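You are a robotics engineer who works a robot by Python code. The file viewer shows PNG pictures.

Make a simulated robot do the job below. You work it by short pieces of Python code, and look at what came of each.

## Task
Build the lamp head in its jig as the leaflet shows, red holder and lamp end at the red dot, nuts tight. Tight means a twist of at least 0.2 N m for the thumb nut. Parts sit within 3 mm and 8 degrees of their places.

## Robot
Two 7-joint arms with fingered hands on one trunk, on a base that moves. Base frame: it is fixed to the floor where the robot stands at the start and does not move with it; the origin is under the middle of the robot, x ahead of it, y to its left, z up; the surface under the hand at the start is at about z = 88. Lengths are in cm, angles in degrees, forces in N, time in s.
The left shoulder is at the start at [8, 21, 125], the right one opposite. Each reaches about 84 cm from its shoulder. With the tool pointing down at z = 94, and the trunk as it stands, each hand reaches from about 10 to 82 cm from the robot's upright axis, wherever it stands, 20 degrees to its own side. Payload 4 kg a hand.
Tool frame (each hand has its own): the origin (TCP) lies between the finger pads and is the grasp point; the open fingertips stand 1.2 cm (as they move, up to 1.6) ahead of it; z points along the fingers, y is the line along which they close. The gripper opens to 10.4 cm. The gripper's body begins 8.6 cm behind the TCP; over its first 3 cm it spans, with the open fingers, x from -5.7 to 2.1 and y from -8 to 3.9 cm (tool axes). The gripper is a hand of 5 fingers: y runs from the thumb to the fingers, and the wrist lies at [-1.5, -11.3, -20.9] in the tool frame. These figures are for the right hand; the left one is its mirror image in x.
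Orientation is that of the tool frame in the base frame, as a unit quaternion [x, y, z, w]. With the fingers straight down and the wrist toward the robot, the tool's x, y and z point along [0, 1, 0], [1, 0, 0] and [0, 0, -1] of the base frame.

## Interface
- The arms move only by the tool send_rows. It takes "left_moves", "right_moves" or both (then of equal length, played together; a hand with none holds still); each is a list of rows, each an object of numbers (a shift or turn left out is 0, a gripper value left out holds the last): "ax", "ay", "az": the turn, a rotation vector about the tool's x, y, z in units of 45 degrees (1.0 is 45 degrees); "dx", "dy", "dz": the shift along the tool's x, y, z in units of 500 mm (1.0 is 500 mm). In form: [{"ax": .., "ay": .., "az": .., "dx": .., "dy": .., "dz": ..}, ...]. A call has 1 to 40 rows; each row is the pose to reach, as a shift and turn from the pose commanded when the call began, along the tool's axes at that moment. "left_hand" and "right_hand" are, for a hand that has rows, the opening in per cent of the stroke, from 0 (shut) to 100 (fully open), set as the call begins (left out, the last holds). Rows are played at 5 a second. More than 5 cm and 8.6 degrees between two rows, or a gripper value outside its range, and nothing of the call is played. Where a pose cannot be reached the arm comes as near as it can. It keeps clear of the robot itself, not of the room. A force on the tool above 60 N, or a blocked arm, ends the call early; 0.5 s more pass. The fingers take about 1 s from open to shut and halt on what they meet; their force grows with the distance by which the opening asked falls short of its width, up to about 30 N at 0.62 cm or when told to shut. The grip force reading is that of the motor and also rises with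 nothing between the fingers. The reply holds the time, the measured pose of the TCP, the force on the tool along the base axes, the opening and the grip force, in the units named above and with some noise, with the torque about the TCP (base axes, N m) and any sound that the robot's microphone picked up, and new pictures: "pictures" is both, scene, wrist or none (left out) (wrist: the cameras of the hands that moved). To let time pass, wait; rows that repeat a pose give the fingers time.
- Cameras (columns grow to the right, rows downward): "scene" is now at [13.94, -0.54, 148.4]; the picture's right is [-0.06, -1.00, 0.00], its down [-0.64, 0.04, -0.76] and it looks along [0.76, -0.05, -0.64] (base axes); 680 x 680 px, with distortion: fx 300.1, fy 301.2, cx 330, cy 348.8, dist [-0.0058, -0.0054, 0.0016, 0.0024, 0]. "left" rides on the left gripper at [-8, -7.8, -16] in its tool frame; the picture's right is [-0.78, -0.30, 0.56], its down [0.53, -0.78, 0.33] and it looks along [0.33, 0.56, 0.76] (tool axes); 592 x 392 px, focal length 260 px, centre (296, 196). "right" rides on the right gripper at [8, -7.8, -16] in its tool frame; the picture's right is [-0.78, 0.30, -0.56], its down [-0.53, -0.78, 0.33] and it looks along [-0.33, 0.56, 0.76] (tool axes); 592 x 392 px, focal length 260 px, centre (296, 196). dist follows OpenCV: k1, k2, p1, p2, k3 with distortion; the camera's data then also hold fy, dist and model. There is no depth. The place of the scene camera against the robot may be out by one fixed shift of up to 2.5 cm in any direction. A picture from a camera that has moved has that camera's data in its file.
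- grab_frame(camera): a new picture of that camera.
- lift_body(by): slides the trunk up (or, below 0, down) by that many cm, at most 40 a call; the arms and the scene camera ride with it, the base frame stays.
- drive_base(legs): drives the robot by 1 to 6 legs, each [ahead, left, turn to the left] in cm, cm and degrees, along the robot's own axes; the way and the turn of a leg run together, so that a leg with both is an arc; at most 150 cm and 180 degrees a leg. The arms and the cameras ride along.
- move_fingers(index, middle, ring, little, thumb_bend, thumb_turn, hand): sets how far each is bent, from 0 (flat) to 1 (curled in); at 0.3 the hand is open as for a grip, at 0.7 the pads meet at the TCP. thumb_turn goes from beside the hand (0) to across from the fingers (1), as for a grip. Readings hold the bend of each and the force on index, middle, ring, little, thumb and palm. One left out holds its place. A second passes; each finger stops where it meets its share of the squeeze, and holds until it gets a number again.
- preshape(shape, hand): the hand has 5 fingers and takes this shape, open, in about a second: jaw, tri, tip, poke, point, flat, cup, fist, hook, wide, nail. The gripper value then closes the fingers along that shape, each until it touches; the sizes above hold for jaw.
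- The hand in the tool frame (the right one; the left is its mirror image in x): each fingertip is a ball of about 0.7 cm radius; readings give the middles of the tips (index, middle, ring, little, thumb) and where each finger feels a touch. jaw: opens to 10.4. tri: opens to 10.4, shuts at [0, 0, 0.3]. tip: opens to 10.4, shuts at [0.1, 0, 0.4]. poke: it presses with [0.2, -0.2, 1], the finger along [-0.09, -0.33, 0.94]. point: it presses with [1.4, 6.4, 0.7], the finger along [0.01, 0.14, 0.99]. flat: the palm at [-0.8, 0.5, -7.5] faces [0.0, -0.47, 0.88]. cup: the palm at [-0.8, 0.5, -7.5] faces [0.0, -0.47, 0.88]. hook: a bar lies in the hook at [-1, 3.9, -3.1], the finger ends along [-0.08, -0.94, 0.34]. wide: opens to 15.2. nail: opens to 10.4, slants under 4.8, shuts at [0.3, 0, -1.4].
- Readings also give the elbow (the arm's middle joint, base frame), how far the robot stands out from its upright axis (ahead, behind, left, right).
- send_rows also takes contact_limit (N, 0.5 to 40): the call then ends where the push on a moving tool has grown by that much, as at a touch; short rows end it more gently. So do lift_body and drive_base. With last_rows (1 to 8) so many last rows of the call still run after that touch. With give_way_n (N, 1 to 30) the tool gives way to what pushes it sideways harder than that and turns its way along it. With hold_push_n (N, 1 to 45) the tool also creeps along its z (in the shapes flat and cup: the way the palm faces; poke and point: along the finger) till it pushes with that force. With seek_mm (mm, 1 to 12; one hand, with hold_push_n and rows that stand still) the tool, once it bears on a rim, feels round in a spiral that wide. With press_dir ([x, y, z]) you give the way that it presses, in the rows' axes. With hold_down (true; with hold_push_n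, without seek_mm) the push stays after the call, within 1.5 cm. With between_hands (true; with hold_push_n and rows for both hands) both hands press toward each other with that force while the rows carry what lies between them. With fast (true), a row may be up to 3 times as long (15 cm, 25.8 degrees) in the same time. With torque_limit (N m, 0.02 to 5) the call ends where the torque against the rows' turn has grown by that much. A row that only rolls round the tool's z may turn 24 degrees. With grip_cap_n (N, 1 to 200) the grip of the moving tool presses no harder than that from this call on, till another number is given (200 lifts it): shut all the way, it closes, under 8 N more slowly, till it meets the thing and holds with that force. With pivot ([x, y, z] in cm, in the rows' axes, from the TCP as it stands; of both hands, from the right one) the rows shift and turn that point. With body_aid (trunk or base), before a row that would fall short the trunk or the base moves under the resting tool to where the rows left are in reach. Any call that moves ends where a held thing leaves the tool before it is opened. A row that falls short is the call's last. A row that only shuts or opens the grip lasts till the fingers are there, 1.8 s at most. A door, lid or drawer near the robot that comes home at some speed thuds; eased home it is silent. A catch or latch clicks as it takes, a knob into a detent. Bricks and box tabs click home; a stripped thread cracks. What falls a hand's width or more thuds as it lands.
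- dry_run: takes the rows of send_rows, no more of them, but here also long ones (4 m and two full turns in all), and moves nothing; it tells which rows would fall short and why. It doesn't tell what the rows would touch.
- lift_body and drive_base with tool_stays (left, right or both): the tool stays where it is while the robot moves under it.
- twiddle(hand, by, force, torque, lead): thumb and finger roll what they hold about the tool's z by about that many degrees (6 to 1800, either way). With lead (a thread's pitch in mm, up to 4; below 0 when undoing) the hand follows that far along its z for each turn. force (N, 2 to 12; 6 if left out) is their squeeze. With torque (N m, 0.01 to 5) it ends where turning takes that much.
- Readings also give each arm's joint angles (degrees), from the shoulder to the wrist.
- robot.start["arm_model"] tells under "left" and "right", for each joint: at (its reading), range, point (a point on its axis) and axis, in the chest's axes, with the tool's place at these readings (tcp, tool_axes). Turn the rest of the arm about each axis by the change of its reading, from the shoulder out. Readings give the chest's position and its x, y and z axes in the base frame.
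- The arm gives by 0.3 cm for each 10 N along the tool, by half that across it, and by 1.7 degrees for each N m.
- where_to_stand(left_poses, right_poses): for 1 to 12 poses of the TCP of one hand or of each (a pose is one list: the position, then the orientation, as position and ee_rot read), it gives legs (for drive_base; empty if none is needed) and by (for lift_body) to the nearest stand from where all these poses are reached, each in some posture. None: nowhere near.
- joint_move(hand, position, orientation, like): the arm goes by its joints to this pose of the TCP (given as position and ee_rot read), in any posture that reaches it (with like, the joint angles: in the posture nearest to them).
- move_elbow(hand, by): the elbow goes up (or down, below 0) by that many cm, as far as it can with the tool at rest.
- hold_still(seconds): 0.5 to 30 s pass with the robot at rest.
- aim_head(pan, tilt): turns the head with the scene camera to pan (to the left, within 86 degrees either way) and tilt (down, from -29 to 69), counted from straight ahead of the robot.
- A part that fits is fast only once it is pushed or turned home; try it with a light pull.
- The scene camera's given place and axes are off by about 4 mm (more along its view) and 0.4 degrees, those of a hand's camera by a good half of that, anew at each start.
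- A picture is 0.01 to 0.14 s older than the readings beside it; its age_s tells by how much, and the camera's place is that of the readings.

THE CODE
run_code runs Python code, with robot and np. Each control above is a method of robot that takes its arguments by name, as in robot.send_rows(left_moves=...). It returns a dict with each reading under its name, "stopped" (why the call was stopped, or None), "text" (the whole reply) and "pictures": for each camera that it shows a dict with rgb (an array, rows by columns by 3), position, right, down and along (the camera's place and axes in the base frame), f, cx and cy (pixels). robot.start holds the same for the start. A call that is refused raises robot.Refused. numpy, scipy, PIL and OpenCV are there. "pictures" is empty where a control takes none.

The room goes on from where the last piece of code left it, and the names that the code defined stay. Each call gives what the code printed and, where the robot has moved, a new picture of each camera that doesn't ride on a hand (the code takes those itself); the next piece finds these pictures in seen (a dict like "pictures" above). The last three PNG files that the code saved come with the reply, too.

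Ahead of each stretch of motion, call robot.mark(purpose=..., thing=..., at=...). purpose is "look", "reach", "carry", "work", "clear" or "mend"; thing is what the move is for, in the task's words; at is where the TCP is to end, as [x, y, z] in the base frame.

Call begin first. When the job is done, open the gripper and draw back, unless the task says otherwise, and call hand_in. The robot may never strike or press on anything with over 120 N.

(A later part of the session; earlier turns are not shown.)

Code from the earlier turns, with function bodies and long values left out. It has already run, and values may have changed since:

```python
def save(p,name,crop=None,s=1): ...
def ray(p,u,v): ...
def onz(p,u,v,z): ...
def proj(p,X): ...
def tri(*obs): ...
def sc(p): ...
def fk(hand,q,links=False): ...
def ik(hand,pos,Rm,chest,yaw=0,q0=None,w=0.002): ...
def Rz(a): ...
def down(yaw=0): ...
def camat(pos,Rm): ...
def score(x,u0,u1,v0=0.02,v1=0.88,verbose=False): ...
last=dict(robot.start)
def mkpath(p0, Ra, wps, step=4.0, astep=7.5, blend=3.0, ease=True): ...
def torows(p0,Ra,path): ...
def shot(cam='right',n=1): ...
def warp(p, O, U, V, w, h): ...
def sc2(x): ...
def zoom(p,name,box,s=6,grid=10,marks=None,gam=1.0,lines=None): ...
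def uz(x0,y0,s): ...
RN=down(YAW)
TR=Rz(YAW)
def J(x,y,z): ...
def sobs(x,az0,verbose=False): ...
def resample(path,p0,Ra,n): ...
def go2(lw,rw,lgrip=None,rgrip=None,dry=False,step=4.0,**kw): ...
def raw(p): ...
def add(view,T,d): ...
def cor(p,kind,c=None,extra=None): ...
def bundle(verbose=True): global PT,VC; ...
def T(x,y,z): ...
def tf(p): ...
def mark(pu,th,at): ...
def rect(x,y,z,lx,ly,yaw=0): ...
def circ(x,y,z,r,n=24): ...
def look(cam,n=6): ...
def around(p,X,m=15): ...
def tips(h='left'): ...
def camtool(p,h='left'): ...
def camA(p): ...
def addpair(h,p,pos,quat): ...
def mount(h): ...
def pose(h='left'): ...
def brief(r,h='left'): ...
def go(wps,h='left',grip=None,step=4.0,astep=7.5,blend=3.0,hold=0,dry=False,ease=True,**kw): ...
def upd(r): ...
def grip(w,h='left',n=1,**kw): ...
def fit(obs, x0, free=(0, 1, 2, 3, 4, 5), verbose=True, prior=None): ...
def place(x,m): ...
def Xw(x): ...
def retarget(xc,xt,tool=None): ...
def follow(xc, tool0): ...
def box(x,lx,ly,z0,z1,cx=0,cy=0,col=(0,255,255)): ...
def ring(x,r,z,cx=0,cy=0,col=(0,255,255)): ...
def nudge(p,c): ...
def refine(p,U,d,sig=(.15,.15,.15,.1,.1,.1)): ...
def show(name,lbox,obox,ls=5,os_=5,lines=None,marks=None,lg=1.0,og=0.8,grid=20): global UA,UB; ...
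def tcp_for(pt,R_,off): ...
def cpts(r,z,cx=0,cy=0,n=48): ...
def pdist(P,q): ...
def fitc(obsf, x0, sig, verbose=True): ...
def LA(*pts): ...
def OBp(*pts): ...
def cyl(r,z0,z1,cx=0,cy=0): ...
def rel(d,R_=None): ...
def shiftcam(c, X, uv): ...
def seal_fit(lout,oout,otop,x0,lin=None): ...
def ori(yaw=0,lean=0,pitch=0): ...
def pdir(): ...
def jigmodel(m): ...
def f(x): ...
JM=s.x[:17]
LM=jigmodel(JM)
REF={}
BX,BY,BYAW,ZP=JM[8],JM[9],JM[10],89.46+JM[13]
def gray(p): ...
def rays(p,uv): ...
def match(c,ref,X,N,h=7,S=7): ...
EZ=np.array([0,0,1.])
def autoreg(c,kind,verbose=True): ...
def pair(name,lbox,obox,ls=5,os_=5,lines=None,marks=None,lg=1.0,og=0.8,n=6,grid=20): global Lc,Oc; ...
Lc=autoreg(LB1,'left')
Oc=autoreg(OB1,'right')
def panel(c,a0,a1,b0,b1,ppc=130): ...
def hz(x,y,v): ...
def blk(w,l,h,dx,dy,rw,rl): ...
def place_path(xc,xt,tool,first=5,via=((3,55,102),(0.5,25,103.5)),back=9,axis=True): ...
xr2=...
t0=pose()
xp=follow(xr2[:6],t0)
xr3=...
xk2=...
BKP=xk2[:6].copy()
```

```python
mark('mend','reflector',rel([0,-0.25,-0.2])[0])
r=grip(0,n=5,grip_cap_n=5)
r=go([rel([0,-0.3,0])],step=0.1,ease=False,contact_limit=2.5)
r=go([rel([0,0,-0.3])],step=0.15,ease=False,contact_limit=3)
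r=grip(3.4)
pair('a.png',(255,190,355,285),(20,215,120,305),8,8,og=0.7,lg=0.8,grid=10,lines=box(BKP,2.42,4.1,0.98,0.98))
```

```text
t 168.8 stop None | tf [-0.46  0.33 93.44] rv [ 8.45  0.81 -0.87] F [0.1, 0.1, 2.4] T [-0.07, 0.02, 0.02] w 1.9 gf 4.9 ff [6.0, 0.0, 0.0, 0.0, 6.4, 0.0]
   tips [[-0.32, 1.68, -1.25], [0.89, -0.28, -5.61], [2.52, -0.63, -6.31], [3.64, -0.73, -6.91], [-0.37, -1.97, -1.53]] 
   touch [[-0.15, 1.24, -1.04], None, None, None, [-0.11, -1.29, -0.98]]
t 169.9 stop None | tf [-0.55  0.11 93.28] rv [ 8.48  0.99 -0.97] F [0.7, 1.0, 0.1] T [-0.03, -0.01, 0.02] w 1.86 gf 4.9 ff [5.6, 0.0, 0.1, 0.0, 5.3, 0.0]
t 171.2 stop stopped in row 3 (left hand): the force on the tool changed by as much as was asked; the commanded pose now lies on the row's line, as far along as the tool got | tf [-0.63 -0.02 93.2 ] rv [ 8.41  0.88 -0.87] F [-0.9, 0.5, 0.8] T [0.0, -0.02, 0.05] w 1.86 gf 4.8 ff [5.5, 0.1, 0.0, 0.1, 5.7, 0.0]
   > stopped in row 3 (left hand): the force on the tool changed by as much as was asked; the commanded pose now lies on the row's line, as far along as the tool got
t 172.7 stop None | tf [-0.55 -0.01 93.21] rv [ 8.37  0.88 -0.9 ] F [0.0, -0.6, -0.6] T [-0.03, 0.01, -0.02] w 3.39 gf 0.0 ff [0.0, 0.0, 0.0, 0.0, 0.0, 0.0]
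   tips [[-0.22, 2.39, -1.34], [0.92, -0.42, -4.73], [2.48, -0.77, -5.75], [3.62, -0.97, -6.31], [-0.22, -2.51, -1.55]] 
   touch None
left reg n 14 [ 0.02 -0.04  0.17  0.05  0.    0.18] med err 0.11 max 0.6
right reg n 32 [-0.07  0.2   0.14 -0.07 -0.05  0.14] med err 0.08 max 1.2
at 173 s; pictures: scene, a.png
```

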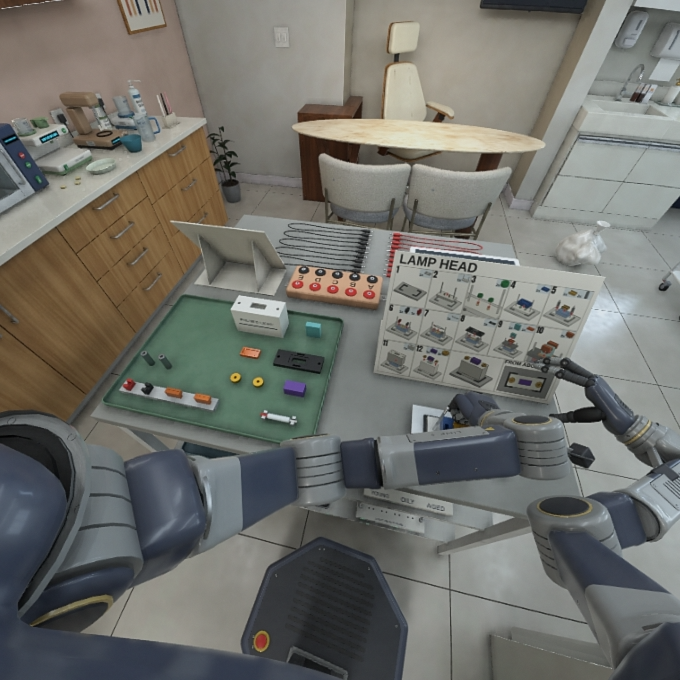

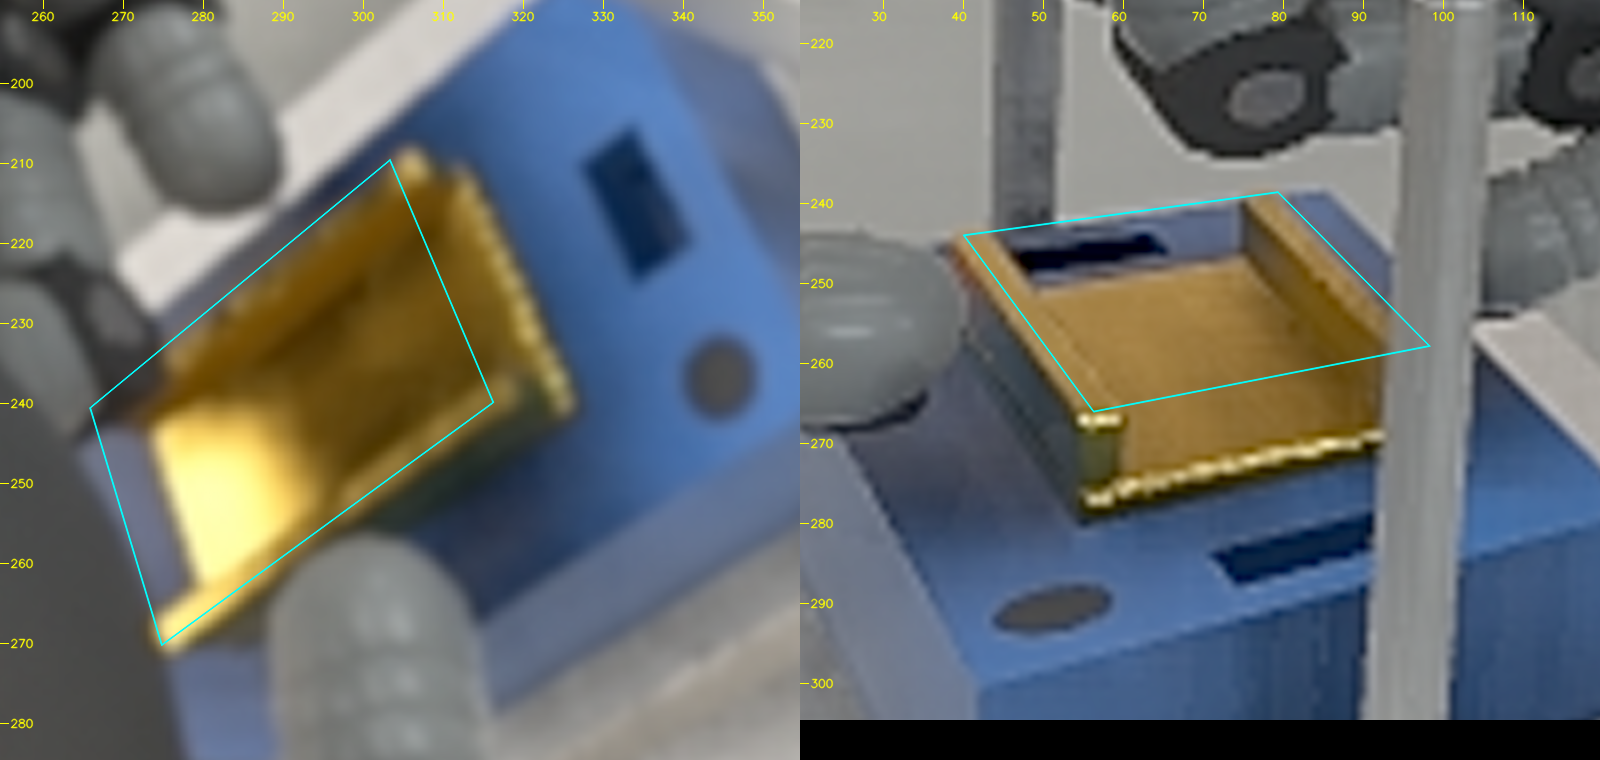

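```python
p,R_=pose();SPC2=tf(PT['sp2'])[:2];SPC1=tf(PT['sp1'])[:2]
mark('reach','spacer',T(*SPC2,92.6))
wp=[(p-R_[:,2]*10.5,R_),(T(1,25,103.5),RN),(T(SPC2[0],SPC2[1]-5,102),RN),(T(*SPC2,97.5),RN)]
r=go(wp,blend=4)
r=upd(robot.preshape(shape='tri',hand='left'));brief(r);print(last['left_fingertips'])
L26=look('left');O9=autoreg(look('right'),'right')
zoom(L26,'a.png',(250,190,380,300),8,10,gam=0.9,lines=sum([ring([*s,93.08,0,0,0],.85,z) for s in(SPC1,SPC2) for z in(0,-4.58)],[]));
```

```text
t 178.5 stop None | tf [ 3.49 72.24 97.67] rv [ 0.31 -0.15 -0.03] F [0.5, 0.6, -0.8] T [-0.01, -0.02, 0.0] w 3.39 gf 0.0 ff [0.1, 0.0, 0.1, 0.0, 0.0, 0.1]
t 179.4 stop None | tf [ 3.5  72.26 97.69] rv [ 0.28 -0.15 -0.02] F [0.4, 0.3, -0.5] T [-0.01, -0.02, 0.01] w 9.7 gf 0.0 ff [0.0, 0.1, 0.1, 0.0, 0.0, 0.0]
[[-0.67, 5.74, 0.29], [0.87, 5.62, 0.37], [2.48, -0.67, -5.57], [3.58, -0.95, -6.15], [-0.18, -6.01, 0.22]]
right reg n 32 [-0.11  0.17  0.09 -0.1  -0.13 -0.01] med err 0.04 max 1.5
at 180 s; pictures: scene, a.png
```

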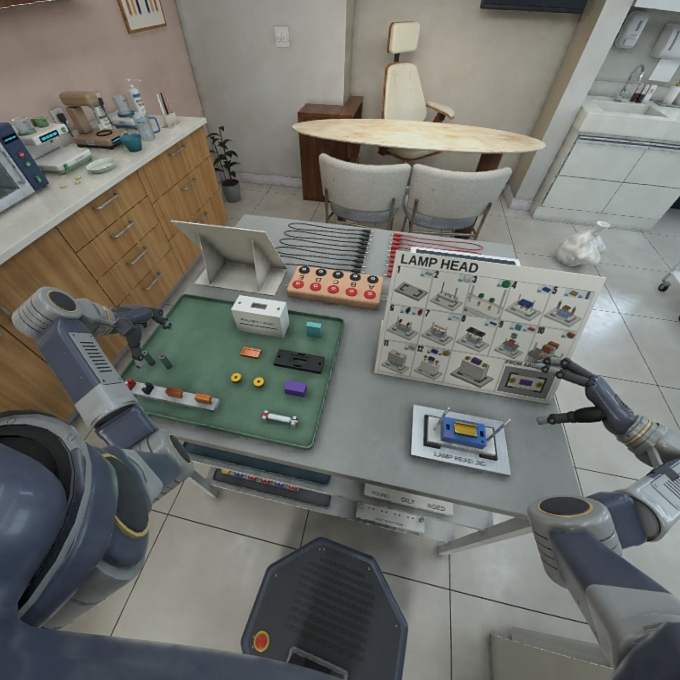

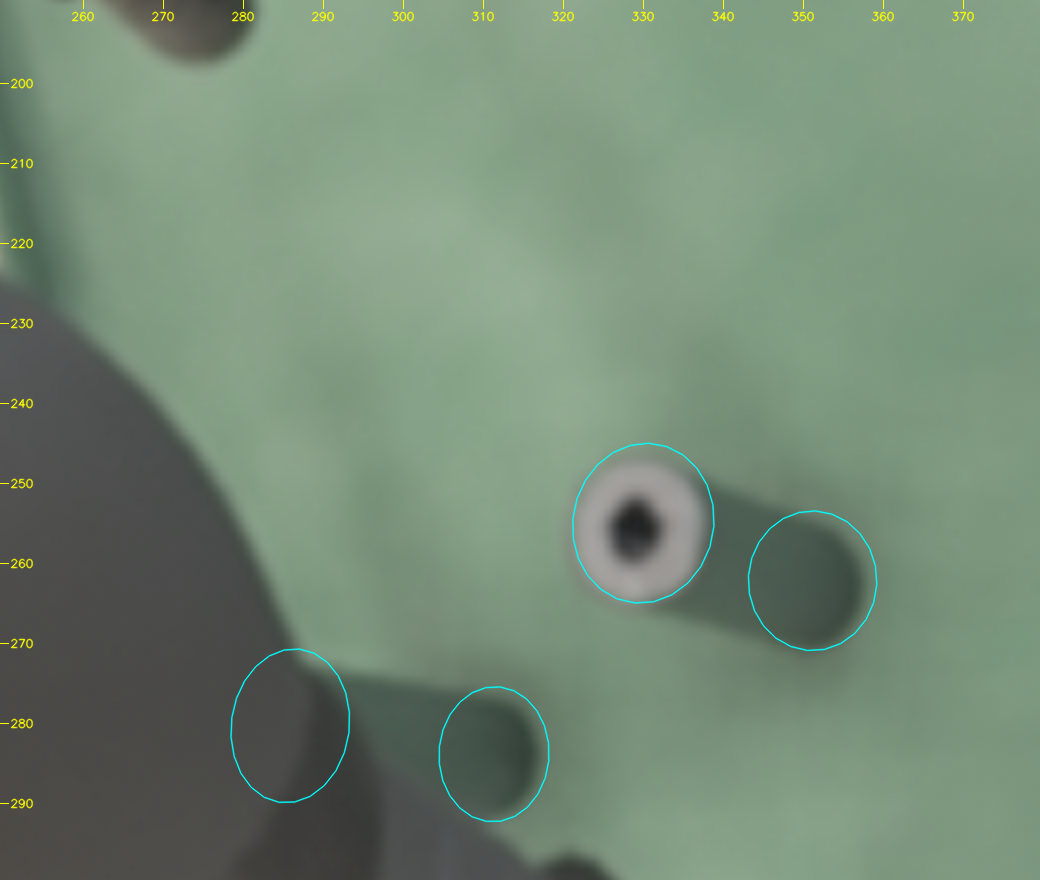

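```python
u=uz(250,190,8);s=tf(onz(L26,*u(635,531),93.08));print(s)
g=tcp_for(T(s[0],s[1],92.15),RN,np.array([0.05,0.05,0.35]))
r=go([(g,RN)],grip=3.0,step=1.2);print(last['left_fingertips'])
r=grip(0,n=6,grip_cap_n=7)
L27=look('left');tg0=pose();xsp=np.r_[s[:2],88.5,0,0,0]
zoom(L27,'a.png',(250,195,350,285),10,10,gam=0.9,lines=sum([ring(xsp,.8,z) for z in(0,4.58)],[]));
```

```text
[ 3.2  72.37 93.08]
t 181.2 stop None | tf [ 3.09 72.26 92.49] rv [ 0.03 -0.2  -0.01] F [0.3, -0.8, -0.1] T [0.02, -0.01, -0.01] w 2.89 gf 0.1 ff [0.1, 0.1, 0.1, 0.0, 0.0, 0.1]
[[-0.77, 2.03, 0.36], [0.97, 2.13, 0.41], [2.48, -0.67, -5.57], [3.55, -0.8, -6.32], [0.04, -2.19, 0.32]]
t 183.3 stop None | tf [ 3.1  72.25 92.54] rv [ 0.07 -0.2  -0.03] F [-0.4, 1.2, 1.1] T [-0.01, -0.03, -0.03] w 0.46 gf 4.4 ff [1.7, 4.3, 0.0, 0.1, 4.8, 0.0]
   tips [[-0.81, 0.78, 0.36], [0.88, 1.11, 0.45], [2.49, -0.68, -6.28], [3.63, -0.73, -6.79], [-0.01, -1.16, 0.3]] 
   touch [[-0.34, 0.61, 0.45], [0.72, 0.72, 0.33], None, None, [0.19, -0.72, 0.25]]
at 183 s; pictures: scene, a.png
```

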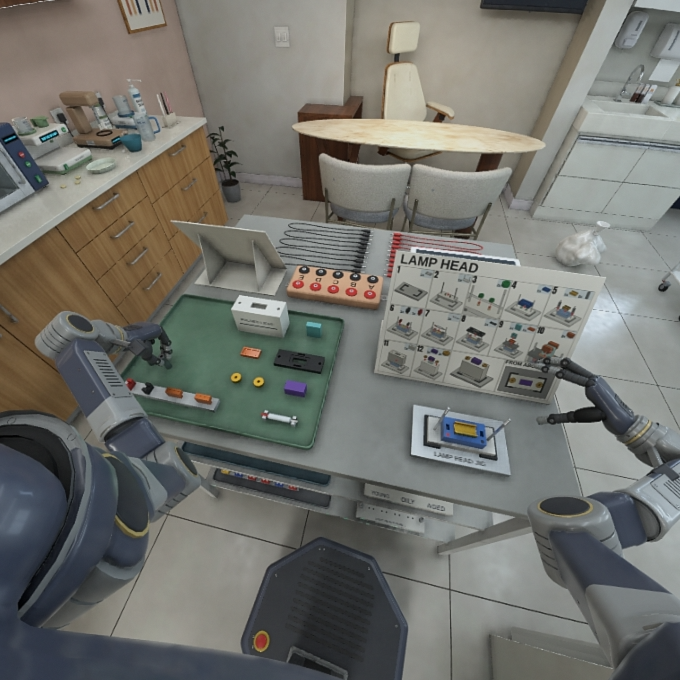

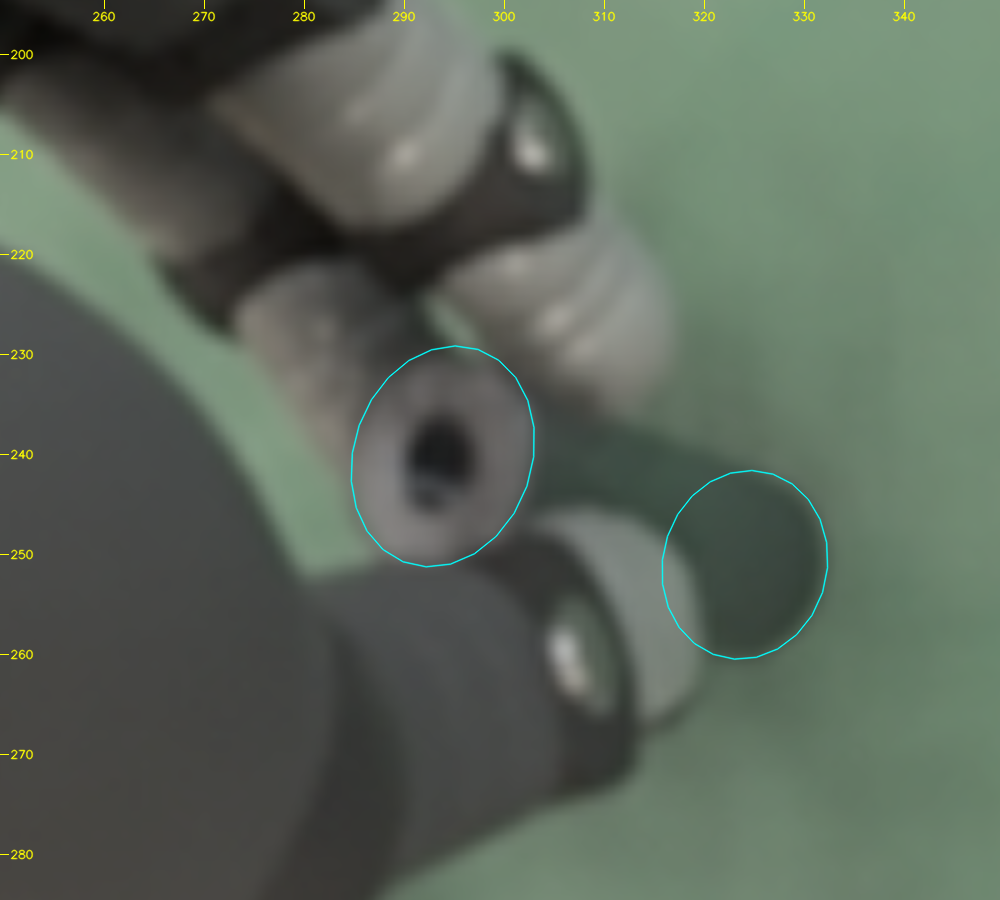

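```python
BX,BY=-0.55,-0.03
mark('carry','spacer',T(BX,BY+5.5,95.2))
g,R_=retarget(xsp,[BX,BY+5.5,101.7,0,0,0],tg0)
r=go([rel([0,0,4]),(T(3,62,102),RN),(T(0.5,25,107),R_),(g+[0,0,1.5],R_),(g,R_)],step=3.5,hold=1);print(last.get('left_touch'))
xp=follow(xsp,tg0);print(xp)
pair('a.png',(275,220,375,300),(20,75,90,185),9,8,og=0.7,lg=0.8,grid=10)
```

```text
t 189.0 stop None | tf [ -0.67   5.45 105.79] rv [-0.36  0.28 -0.03] F [-0.3, -0.3, -0.3] T [0.0, 0.05, 0.05] w 0.72 gf 7.4 ff [2.3, 6.8, 0.0, 0.0, 6.7, 0.0]
[[-0.3, 0.46, 0.4], [0.72, 0.75, 0.4], None, None, [0.22, -0.71, 0.26]]
[ -0.61   5.54 101.75  -0.43   0.48  -0.  ]
left reg n 17 [ 0.09  0.    0.3  -0.    0.02  0.12] med err 0.14 max 1.4
right reg n 32 [-0.18  0.24  0.01 -0.04 -0.07  0.09] med err 0.09 max 1.4
at 189 s; pictures: scene, a.png
```

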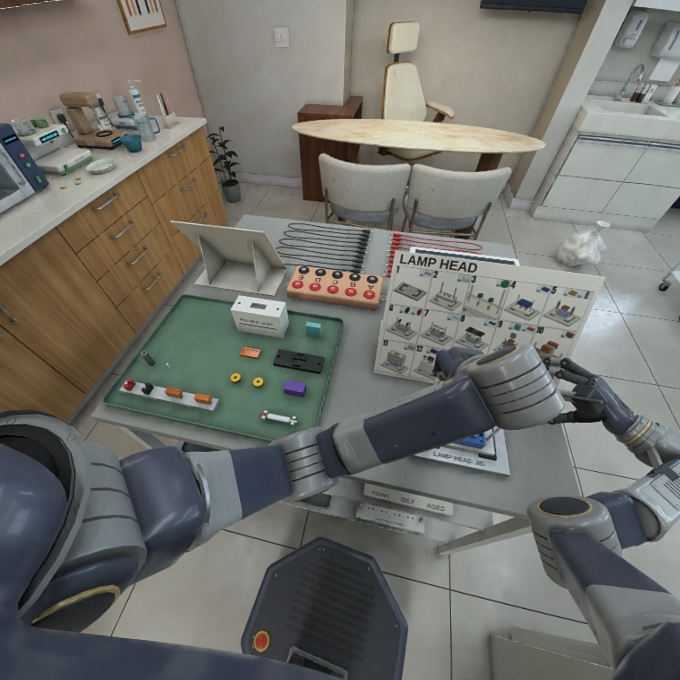

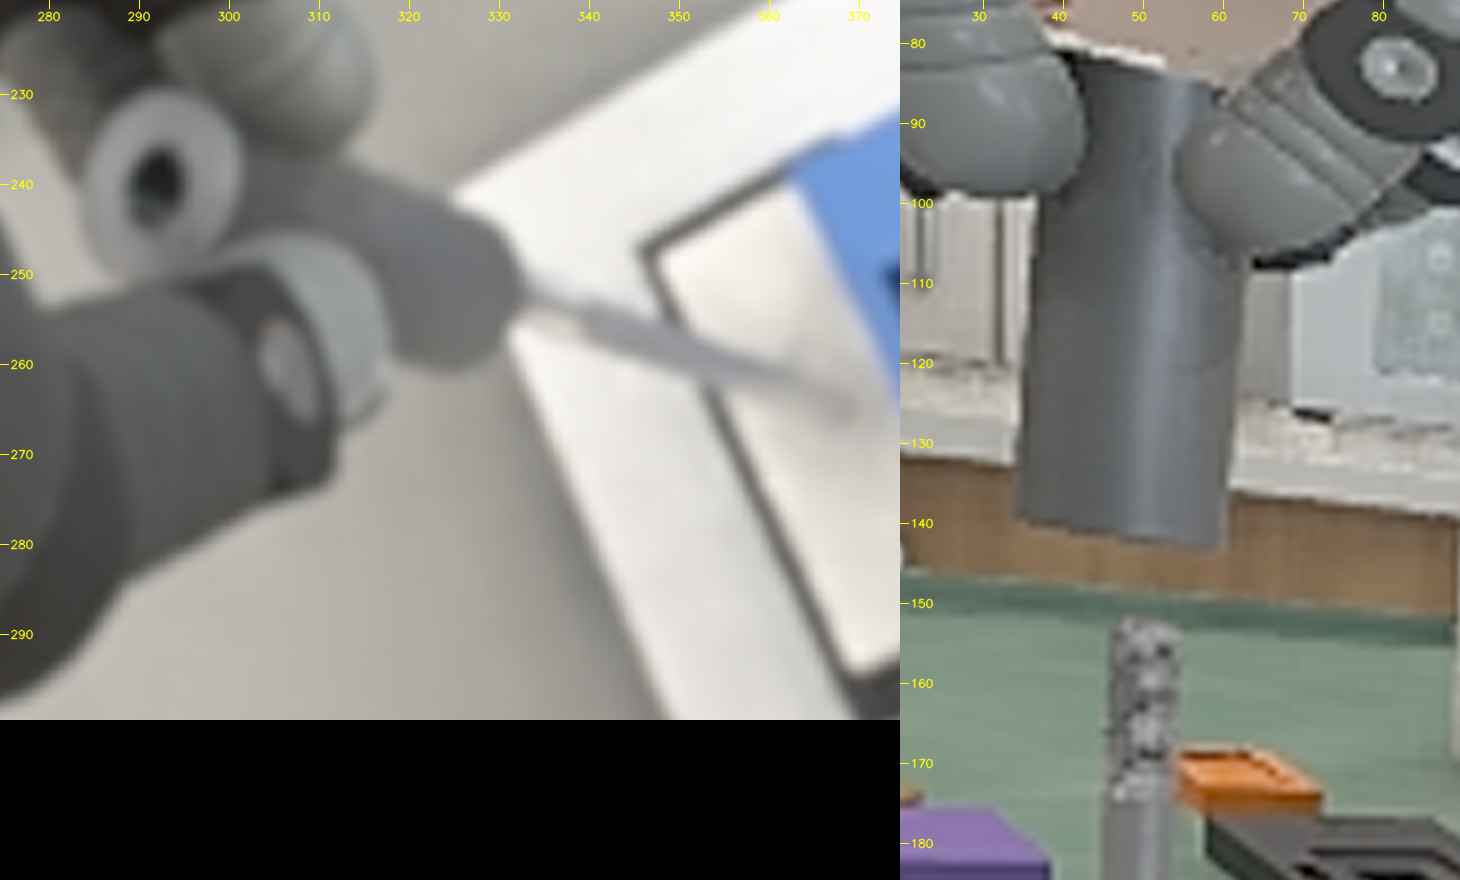

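```python
XB0=np.array([JM[8],JM[9],ZP,0,0,JM[10]]);NV=TR@np.array([0.27,0.96,0])
def tomodel(X,x):R_,p=Xw(x);return R_.T@(X-p)
BPAT=[('right',REF['O7'],LM['t R']-[0,0,.3],NV),('right',REF['O7'],LM['t L']-[0,0,.3],NV),('right',REF['O7'],LM['t R']-[0,0,1.8],NV),('right',REF['O7'],LM['p R'],EZ),('right',REF['O7'],LM['b FR'],EZ),('right',REF['O7'],LM['b BR'],EZ),
('left',REF['LB1'],LM['t R'],EZ),('left',REF['LB1'],LM['b BR'],EZ),('left',REF['LB1'],LM['b FR'],EZ),('left',REF['LB1'],LM['p R'],EZ)]
XB=XB0.copy()
def basefit(extra=()):
    global XB
    obs=list(extra)
    for k,ref,X,N in BPAT:
        c=Lc if k=='left' else Oc;m=match(c,ref,X,N,h=6,S=5)
        if m is not None and m[1]>0.88:obs.append((c,[tomodel(X,XB0)],[m[0]],'p'))
    XB=fitc(lambda:obs,XB,[.1,.1,0,0,0,.5]);return XB
basefit([(Lc,[[2.89,6.8,0],[-2.89,6.8,0]],LA((657,260),(859,677)),'p'),(Oc,[[0,5.5,9.81]],OBp((1145,620)),'p')])
xs=fitc(lambda R_,H:[(Lc,[[0,0,H]],LA((161,187)),'p'),(Lc,cyl(R_,0,H),LA((360,163),(430,190),(500,232),(526,290),(505,345),(450,376),(83,190),(150,88)),'h'),
(Oc,cyl(R_,0,H),OBp((1033,220),(1024,360),(1014,500),(1248,290),(1237,420),(1226,535),(1060,529),(1120,539),(1180,547),(1120,60),(1190,79)),'h')],np.r_[xp,.8,4.58],[1,1,1,10,10,0,.02,.05])
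print('post tip',tf(place(XB,[0,5.5,9.81])))
```

```text
fit [-0.55 -0.06 91.07  0.    0.   -0.01] 
 sd [0.01 0.02 0.   0.   0.   0.1 ] 
 res [[0.2, 0.3, -0.6, -0.3], [0.0, 0.5], [0.1, -0.7], [0.0, -0.1], [-0.5, -0.1], [2.0, -0.4]]
fit [ -0.72   5.55 101.8   -1.3    2.45  -0.     0.8    4.58] 
 sd [0.01 0.03 0.02 0.57 0.38 0.   0.01 0.02] 
 res [[0.0, -0.1], [-0.0, -0.4, 0.3, -0.2, 0.2, 0.5, -0.0, -0.6], [-0.2, -0.0, 0.0, 0.1, 0.1, 0.2, -0.0, -0.0, -0.1, 0.0, 0.1]]
post tip [ -0.54   5.44 100.88]
at 189 s; pictures: none, as the robot has not moved
```

```python
tp=tf(place(XB,[0,5.5,9.81]));t0=pose();x0=xs[:6].copy()
r=go([retarget(x0,[tp[0],tp[1],101.3,0,0,0]),retarget(x0,[tp[0],tp[1],100.2,0,0,0])],step=0.2,astep=1,blend=0.05,ease=False,contact_limit=2.5);print(last.get('left_touch'))
xp=follow(x0,t0);print(xp)
pair('a.png',(275,220,375,300),(20,85,90,195),9,8,og=0.7,lg=0.8,grid=10,lines=ring(xp,.8,0)+ring(xp,.8,4.58)+ring([*tp,0,0,0],.28,0,col=(255,0,255)))
```

```text
t 191.2 stop None | tf [ -0.74   5.24 104.32] rv [ 1.39 -2.27 -0.1 ] F [-0.4, 0.1, 0.3] T [0.01, -0.02, -0.01] w 0.58 gf 7.4 ff [1.3, 6.1, 0.1, 0.0, 6.2, 0.0]
[[-0.33, 0.46, 0.45], [0.82, 0.61, 0.41], None, None, [0.28, -0.68, 0.27]]
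[ -0.61   5.46 100.33   0.45  -0.1   -0.06]
left reg n 18 [0.08 0.02 0.13 0.01 0.03 0.17] med err 0.17 max 2.0
right reg n 32 [-0.18  0.24  0.01 -0.05 -0.07  0.09] med err 0.1 max 1.2
at 191 s; pictures: scene, a.png
```

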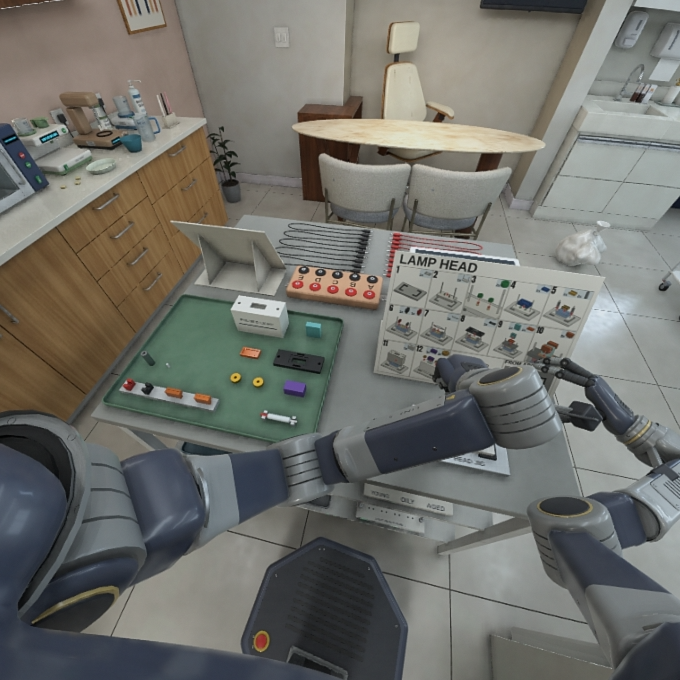

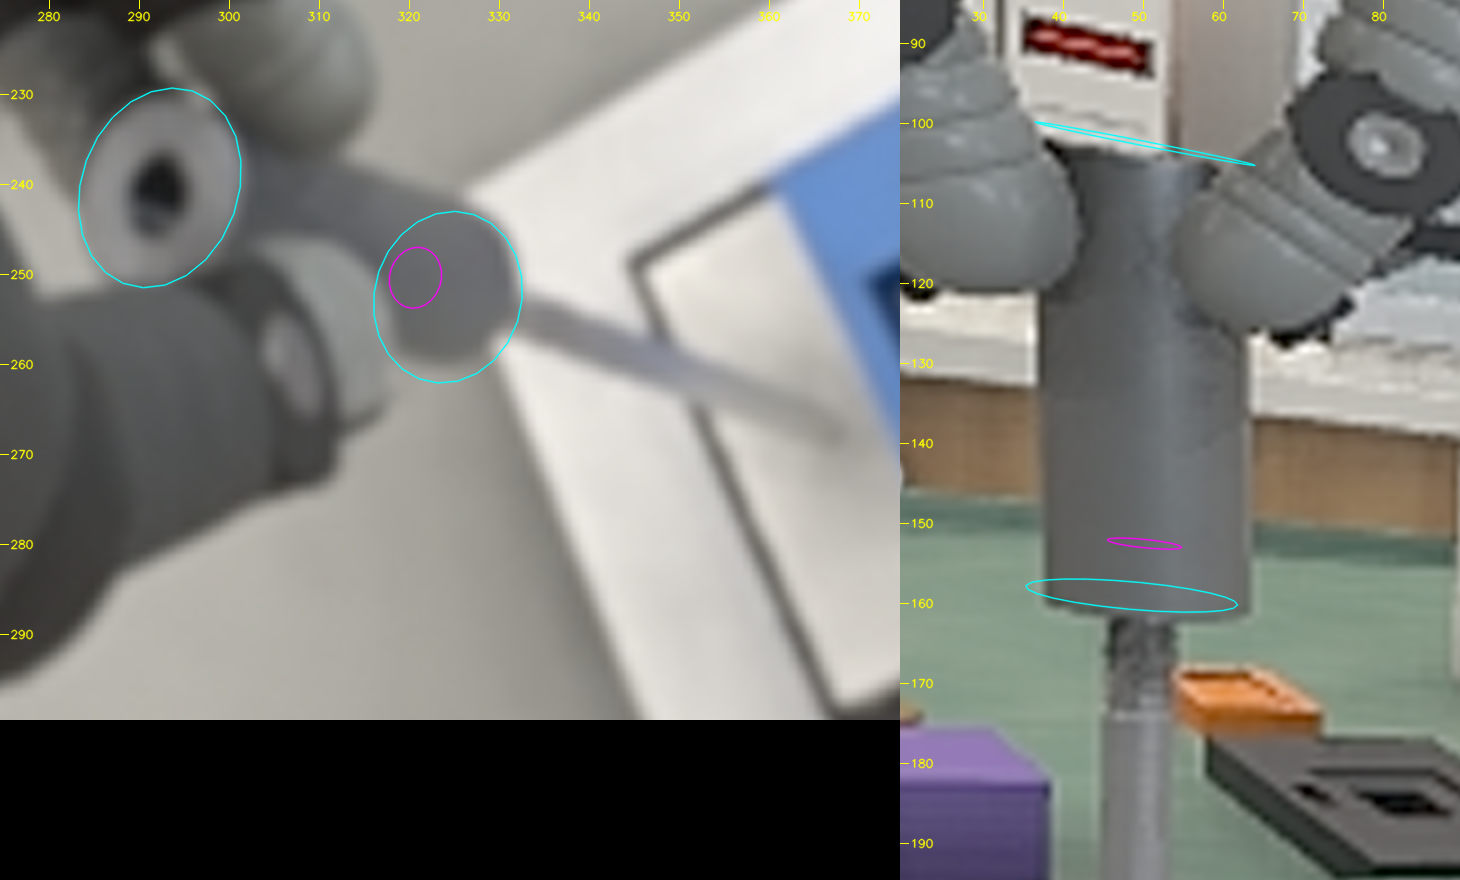

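```python
r=go([rel([0.17,0.03,-1.5]),rel([0.17,0.03,-9.3])],step=0.5,blend=0.3,ease=False,contact_limit=5);print(last.get('left_touch'))
xp=follow(x0,t0);print(xp)
pair('a.png',(240,190,380,300),(0,140,130,300),6,5,og=0.7,lg=0.8,grid=10,lines=ring([*tp[:2],ZP,0,0,0],.8,4.58))
```

```text
t 195.4 stop None | tf [-0.6   5.25 95.13] rv [ 1.26 -2.43 -0.08] F [-0.9, -1.3, 2.6] T [0.0, 0.02, 0.04] w 0.5 gf 7.4 ff [1.3, 6.2, 0.1, 0.0, 7.6, 0.0]
[[-0.3, 0.52, 0.39], [0.84, 0.71, 0.33], None, None, [0.31, -0.75, 0.27]]
[-0.46  5.46 91.14  0.32 -0.26 -0.04]
left reg n 17 [ 0.16 -0.03  0.15  0.01  0.01  0.16] med err 0.2 max 2.6
right reg n 32 [-0.17  0.24  0.01 -0.04 -0.05  0.1 ] med err 0.09 max 0.7
at 195 s; pictures: scene, a.png
```

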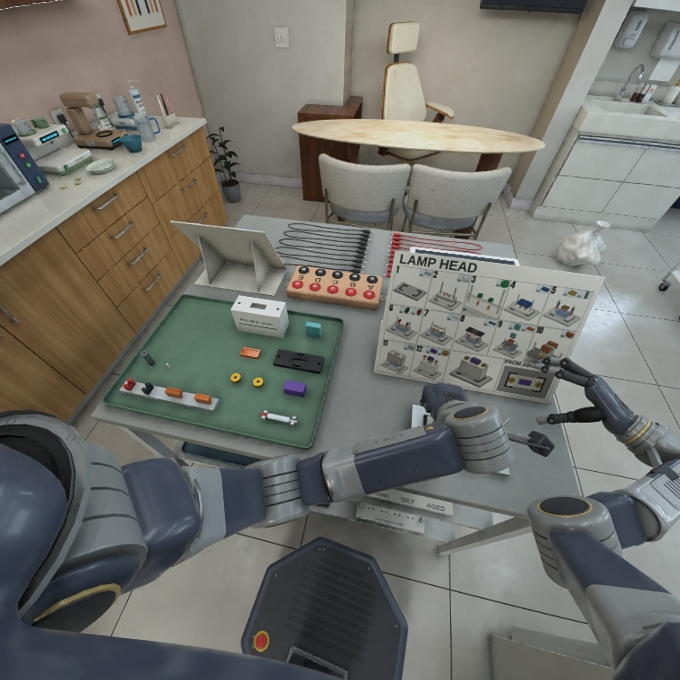

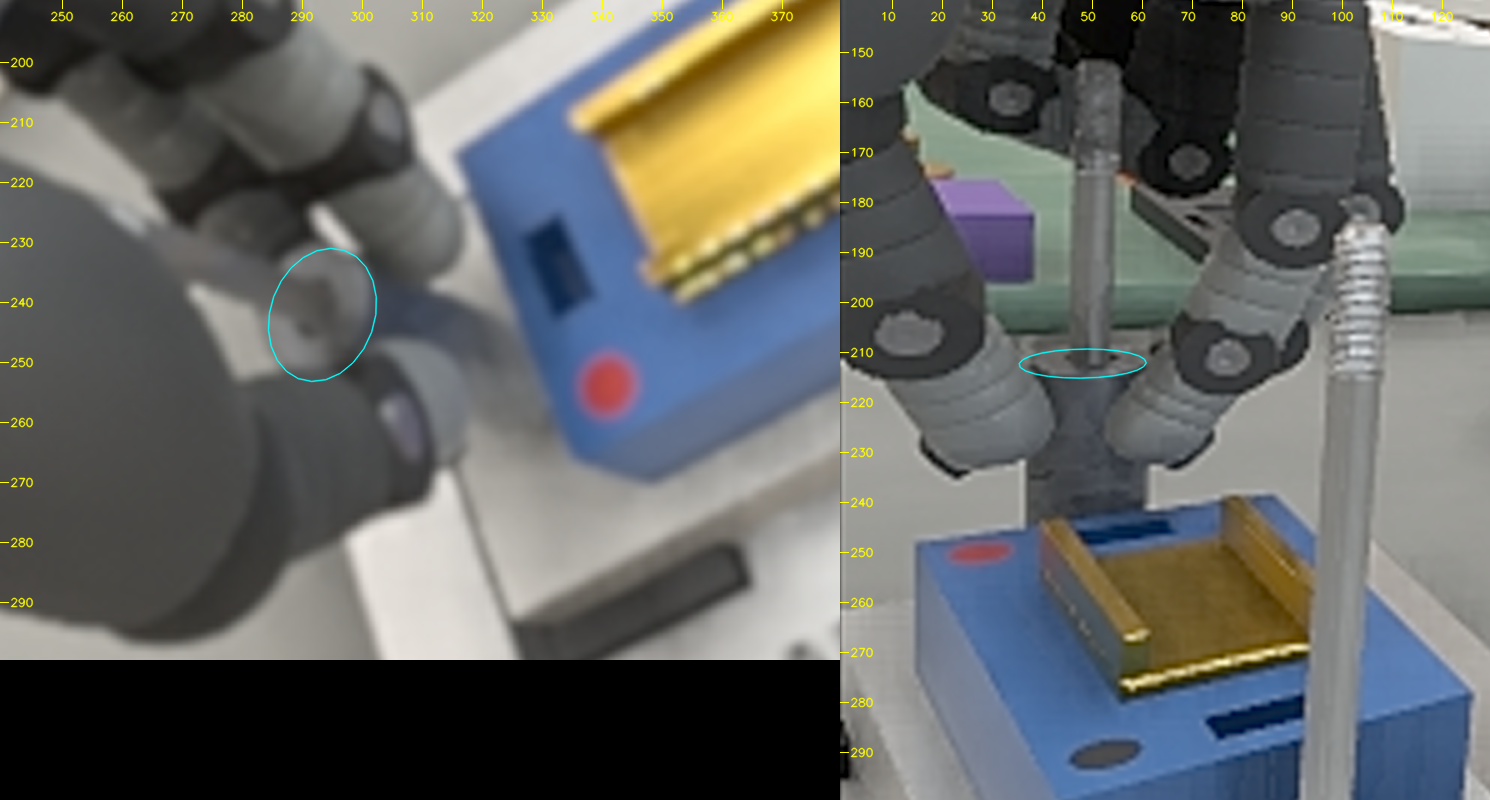

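```python
mark('clear','spacer',T(BX,BY+5.5,103.5))
r=grip(3.2)
q=tf(pose()[0]);mark('reach','second spacer',T(*SPC1,92.5))
wp=[(T(q[0],q[1],99),RN),(T(q[0],q[1],105),RN),(T(1,30,103),RN),(T(SPC1[0],SPC1[1]-5,101),RN),(T(SPC1[0],SPC1[1],96),RN)]
r=go(wp,blend=3)
L28=look('left')
zoom(L28,'a.png',(270,210,370,290),9,10,gam=0.9,lines=sum([ring([*SPC1,93.08,0,0,0],.8,z) for z in(0,-4.58)],[]));
```

```text
t 196.9 stop None | tf [-0.49  5.31 95.07] rv [ 1.44 -2.25 -0.03] F [0.4, -0.6, 0.3] T [0.0, 0.01, -0.01] w 3.17 gf 0.0 ff [0.0, 0.1, 0.0, 0.0, 0.0, 0.0]
   tips [[-0.91, 2.25, 0.4], [0.85, 2.33, 0.4], [2.53, -0.59, -5.77], [3.61, -0.93, -6.34], [0.04, -2.49, 0.29]] 
   touch None
t 202.0 stop None | tf [ 3.37 77.27 95.5 ] rv [-0.31 -0.12 -0.07] F [0.2, 0.0, 0.4] T [0.01, 0.01, 0.03] w 3.17 gf 0.0 ff [0.0, 0.1, 0.0, 0.0, 0.1, 0.0]
at 202 s; pictures: scene, a.png
```

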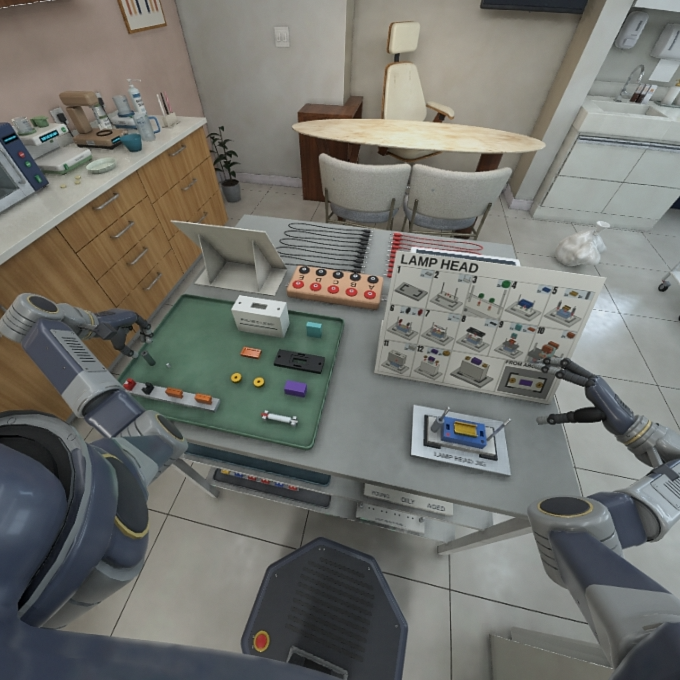

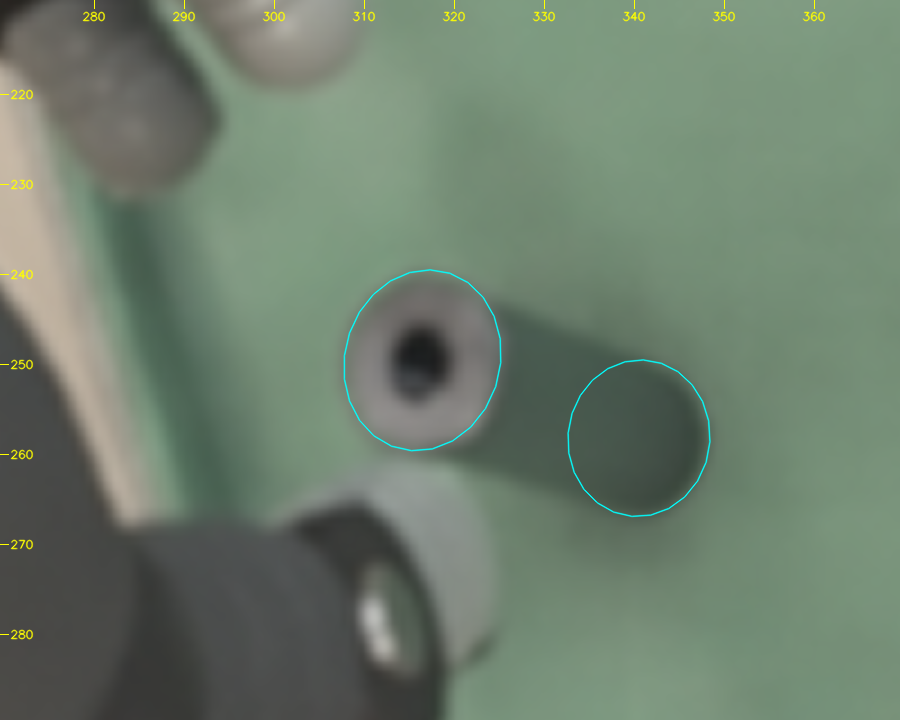

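```python
u=uz(270,210,9);s=tf(onz(L28,*u(419,364),93.08));print(s)
g=tcp_for(T(s[0],s[1],92.15),RN,np.array([0.0,0.05,0.35]))
r=go([(g,RN)],step=1.0)
r=grip(0,n=6,grip_cap_n=7)
tg0=pose();xsp=np.r_[s[:2],88.5,0,0,0]
tc=last.get('left_touch')
if tc and tc[4] is not None:
    mark('carry','second spacer',T(BX,BY-5.5,95.2))
    g,R_=retarget(xsp,[BX,BY-5.55,101.7,0,0,0],tg0)
    r=go([rel([0,0,4]),(T(3,66,102),RN),(T(0.5,25,107.3),R_),(g+[0,0,1.8],R_),(g,R_)],step=3.5,hold=1);print(last.get('left_touch'))
    xp=follow(xsp,tg0);print(xp)
    pair('a.png',(275,220,375,300),(70,85,140,215),9,7,og=0.7,lg=0.8,grid=10)
    basefit()
```

```text
[ 3.19 77.3  93.08]
t 204.0 stop None | tf [ 3.22 77.21 92.7 ] rv [ 0.25  0.06 -0.11] F [0.0, 0.2, -0.2] T [0.0, 0.01, 0.0] w 3.17 gf 0.1 ff [0.1, 0.0, 0.0, 0.0, 0.0, 0.0]
t 206.3 stop None | tf [ 3.22 77.2  92.68] rv [ 0.24  0.07 -0.12] F [-0.2, 0.3, -0.3] T [0.01, -0.02, 0.0] w 0.62 gf 5.5 ff [1.7, 4.2, 0.1, 0.0, 4.9, 0.0]
   tips [[-0.83, 0.82, 0.41], [0.91, 1.04, 0.45], [2.51, -0.74, -6.23], [3.66, -0.71, -6.78], [-0.03, -1.31, 0.36]] 
   touch [[-0.43, 0.48, 0.41], [0.76, 0.65, 0.27], None, None, [0.22, -0.83, 0.32]]
t 212.9 stop None | tf [ -0.5   -5.7  106.23] rv [-0.08 -0.14  0.  ] F [0.1, -0.2, 0.1] T [0.02, -0.01, 0.02] w 0.67 gf 5.1 ff [1.0, 4.5, 0.1, 0.0, 4.5, 0.0]
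[[-0.4, 0.51, 0.37], [0.65, 0.55, 0.42], None, None, [0.24, -0.82, 0.3]]
[ -0.51  -5.63 102.05  -0.32  -0.21   0.12]
left reg n 17 [0.01 0.01 0.17 0.   0.17 0.18] med err 0.19 max 0.6
right reg n 32 [-0.16  0.25  0.   -0.05 -0.06  0.09] med err 0.1 max 0.2
fit [-0.49 -0.08 91.07  0.    0.    0.08] 
 sd [0.04 0.02 0.   0.   0.   0.3 ] 
 res [[0.1, -0.1], [0.0, -0.1], [0.1, 1.1], [0.1, 0.1]]
at 213 s; pictures: scene, a.png
```

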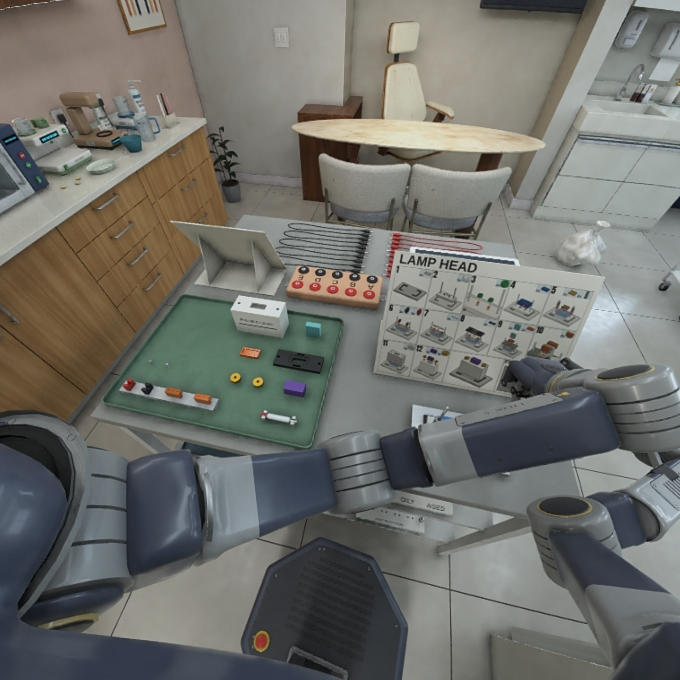

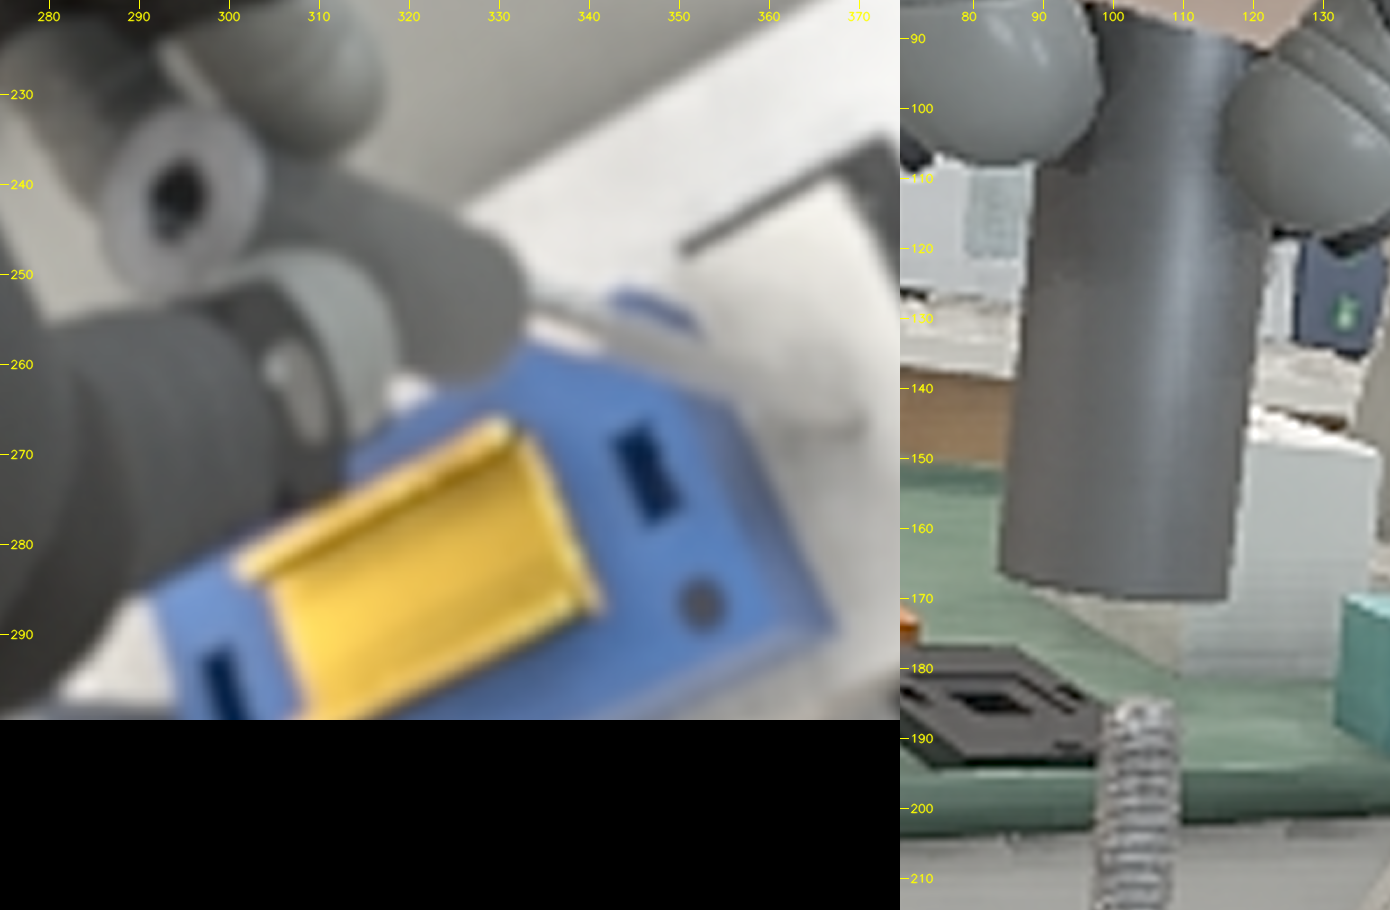

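```python
xs=fitc(lambda R_,H:[(Lc,[[0,0,H]],LA((179,201)),'p'),(Lc,cyl(R_,0,H),LA((380,178),(450,205),(505,245),(529,300),(510,355),(460,385),(100,220)),'h'),
(Oc,cyl(R_,0,H),OBp((1032,200),(1018,370),(999,555),(1265,270),(1248,420),(1228,585),(1050,586),(1110,597),(1170,602),(1150,17),(1220,36)),'h')],np.r_[xp,.8,4.58],[1,1,1,10,10,0,.01,.02])
tp=tf(place(XB,[0,-5.5,9.81]));print('post tip',tp,proj(Oc,T(*tp)),UB(1140,706))
t0=pose();x0=xs[:6].copy()
if np.linalg.norm(x0[:2]-tp[:2])<0.5:
    r=go([retarget(x0,[tp[0],tp[1],101.3,0,0,0]),retarget(x0,[tp[0],tp[1],100.2,0,0,0])],step=0.2,astep=1,blend=0.05,ease=False,contact_limit=2.5);print(last.get('left_touch'))
    xp=follow(x0,t0);print(xp)
    pair('a.png',(275,220,375,300),(70,105,140,235),9,7,og=0.7,lg=0.8,grid=10,lines=ring(xp,.8,0)+ring(xp,.8,4.58)+ring([*tp,0,0,0],.28,0,col=(255,0,255)))
```

```text
fit [ -0.67  -5.4  101.93   0.1    1.53   0.12   0.79   4.57] 
 sd [0.02 0.03 0.01 0.51 0.36 0.   0.01 0.01] 
 res [[0.1, -0.2], [-0.3, -0.8, 0.2, -0.1, 0.2, 0.6, -0.0], [0.0, 0.2, -0.1, 0.1, 0.1, 0.4, 0.1, -0.0, -0.1, 0.1, 0.0]]
post tip [ -0.48  -5.58 100.88] [[104.52 185.23]] (103.85714285714286, 185.42857142857144)
t 215.1 stop None | tf [ -0.49  -5.73 104.39] rv [ 0.07 -1.66 -0.33] F [0.3, 0.3, -0.5] T [-0.02, 0.03, 0.0] w 0.67 gf 5.3 ff [1.0, 4.4, 0.1, 0.1, 4.5, 0.0]
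[[-0.4, 0.49, 0.4], [0.72, 0.53, 0.41], None, None, [0.14, -0.8, 0.2]]
[ -0.54  -5.41 100.08   0.25   0.01  -0.2 ]
left reg n 18 [0.02 0.05 0.05 0.04 0.05 0.15] med err 0.16 max 0.4
right reg n 32 [-0.17  0.24  0.01 -0.04 -0.06  0.09] med err 0.08 max 0.2
at 215 s; pictures: scene, a.png
```

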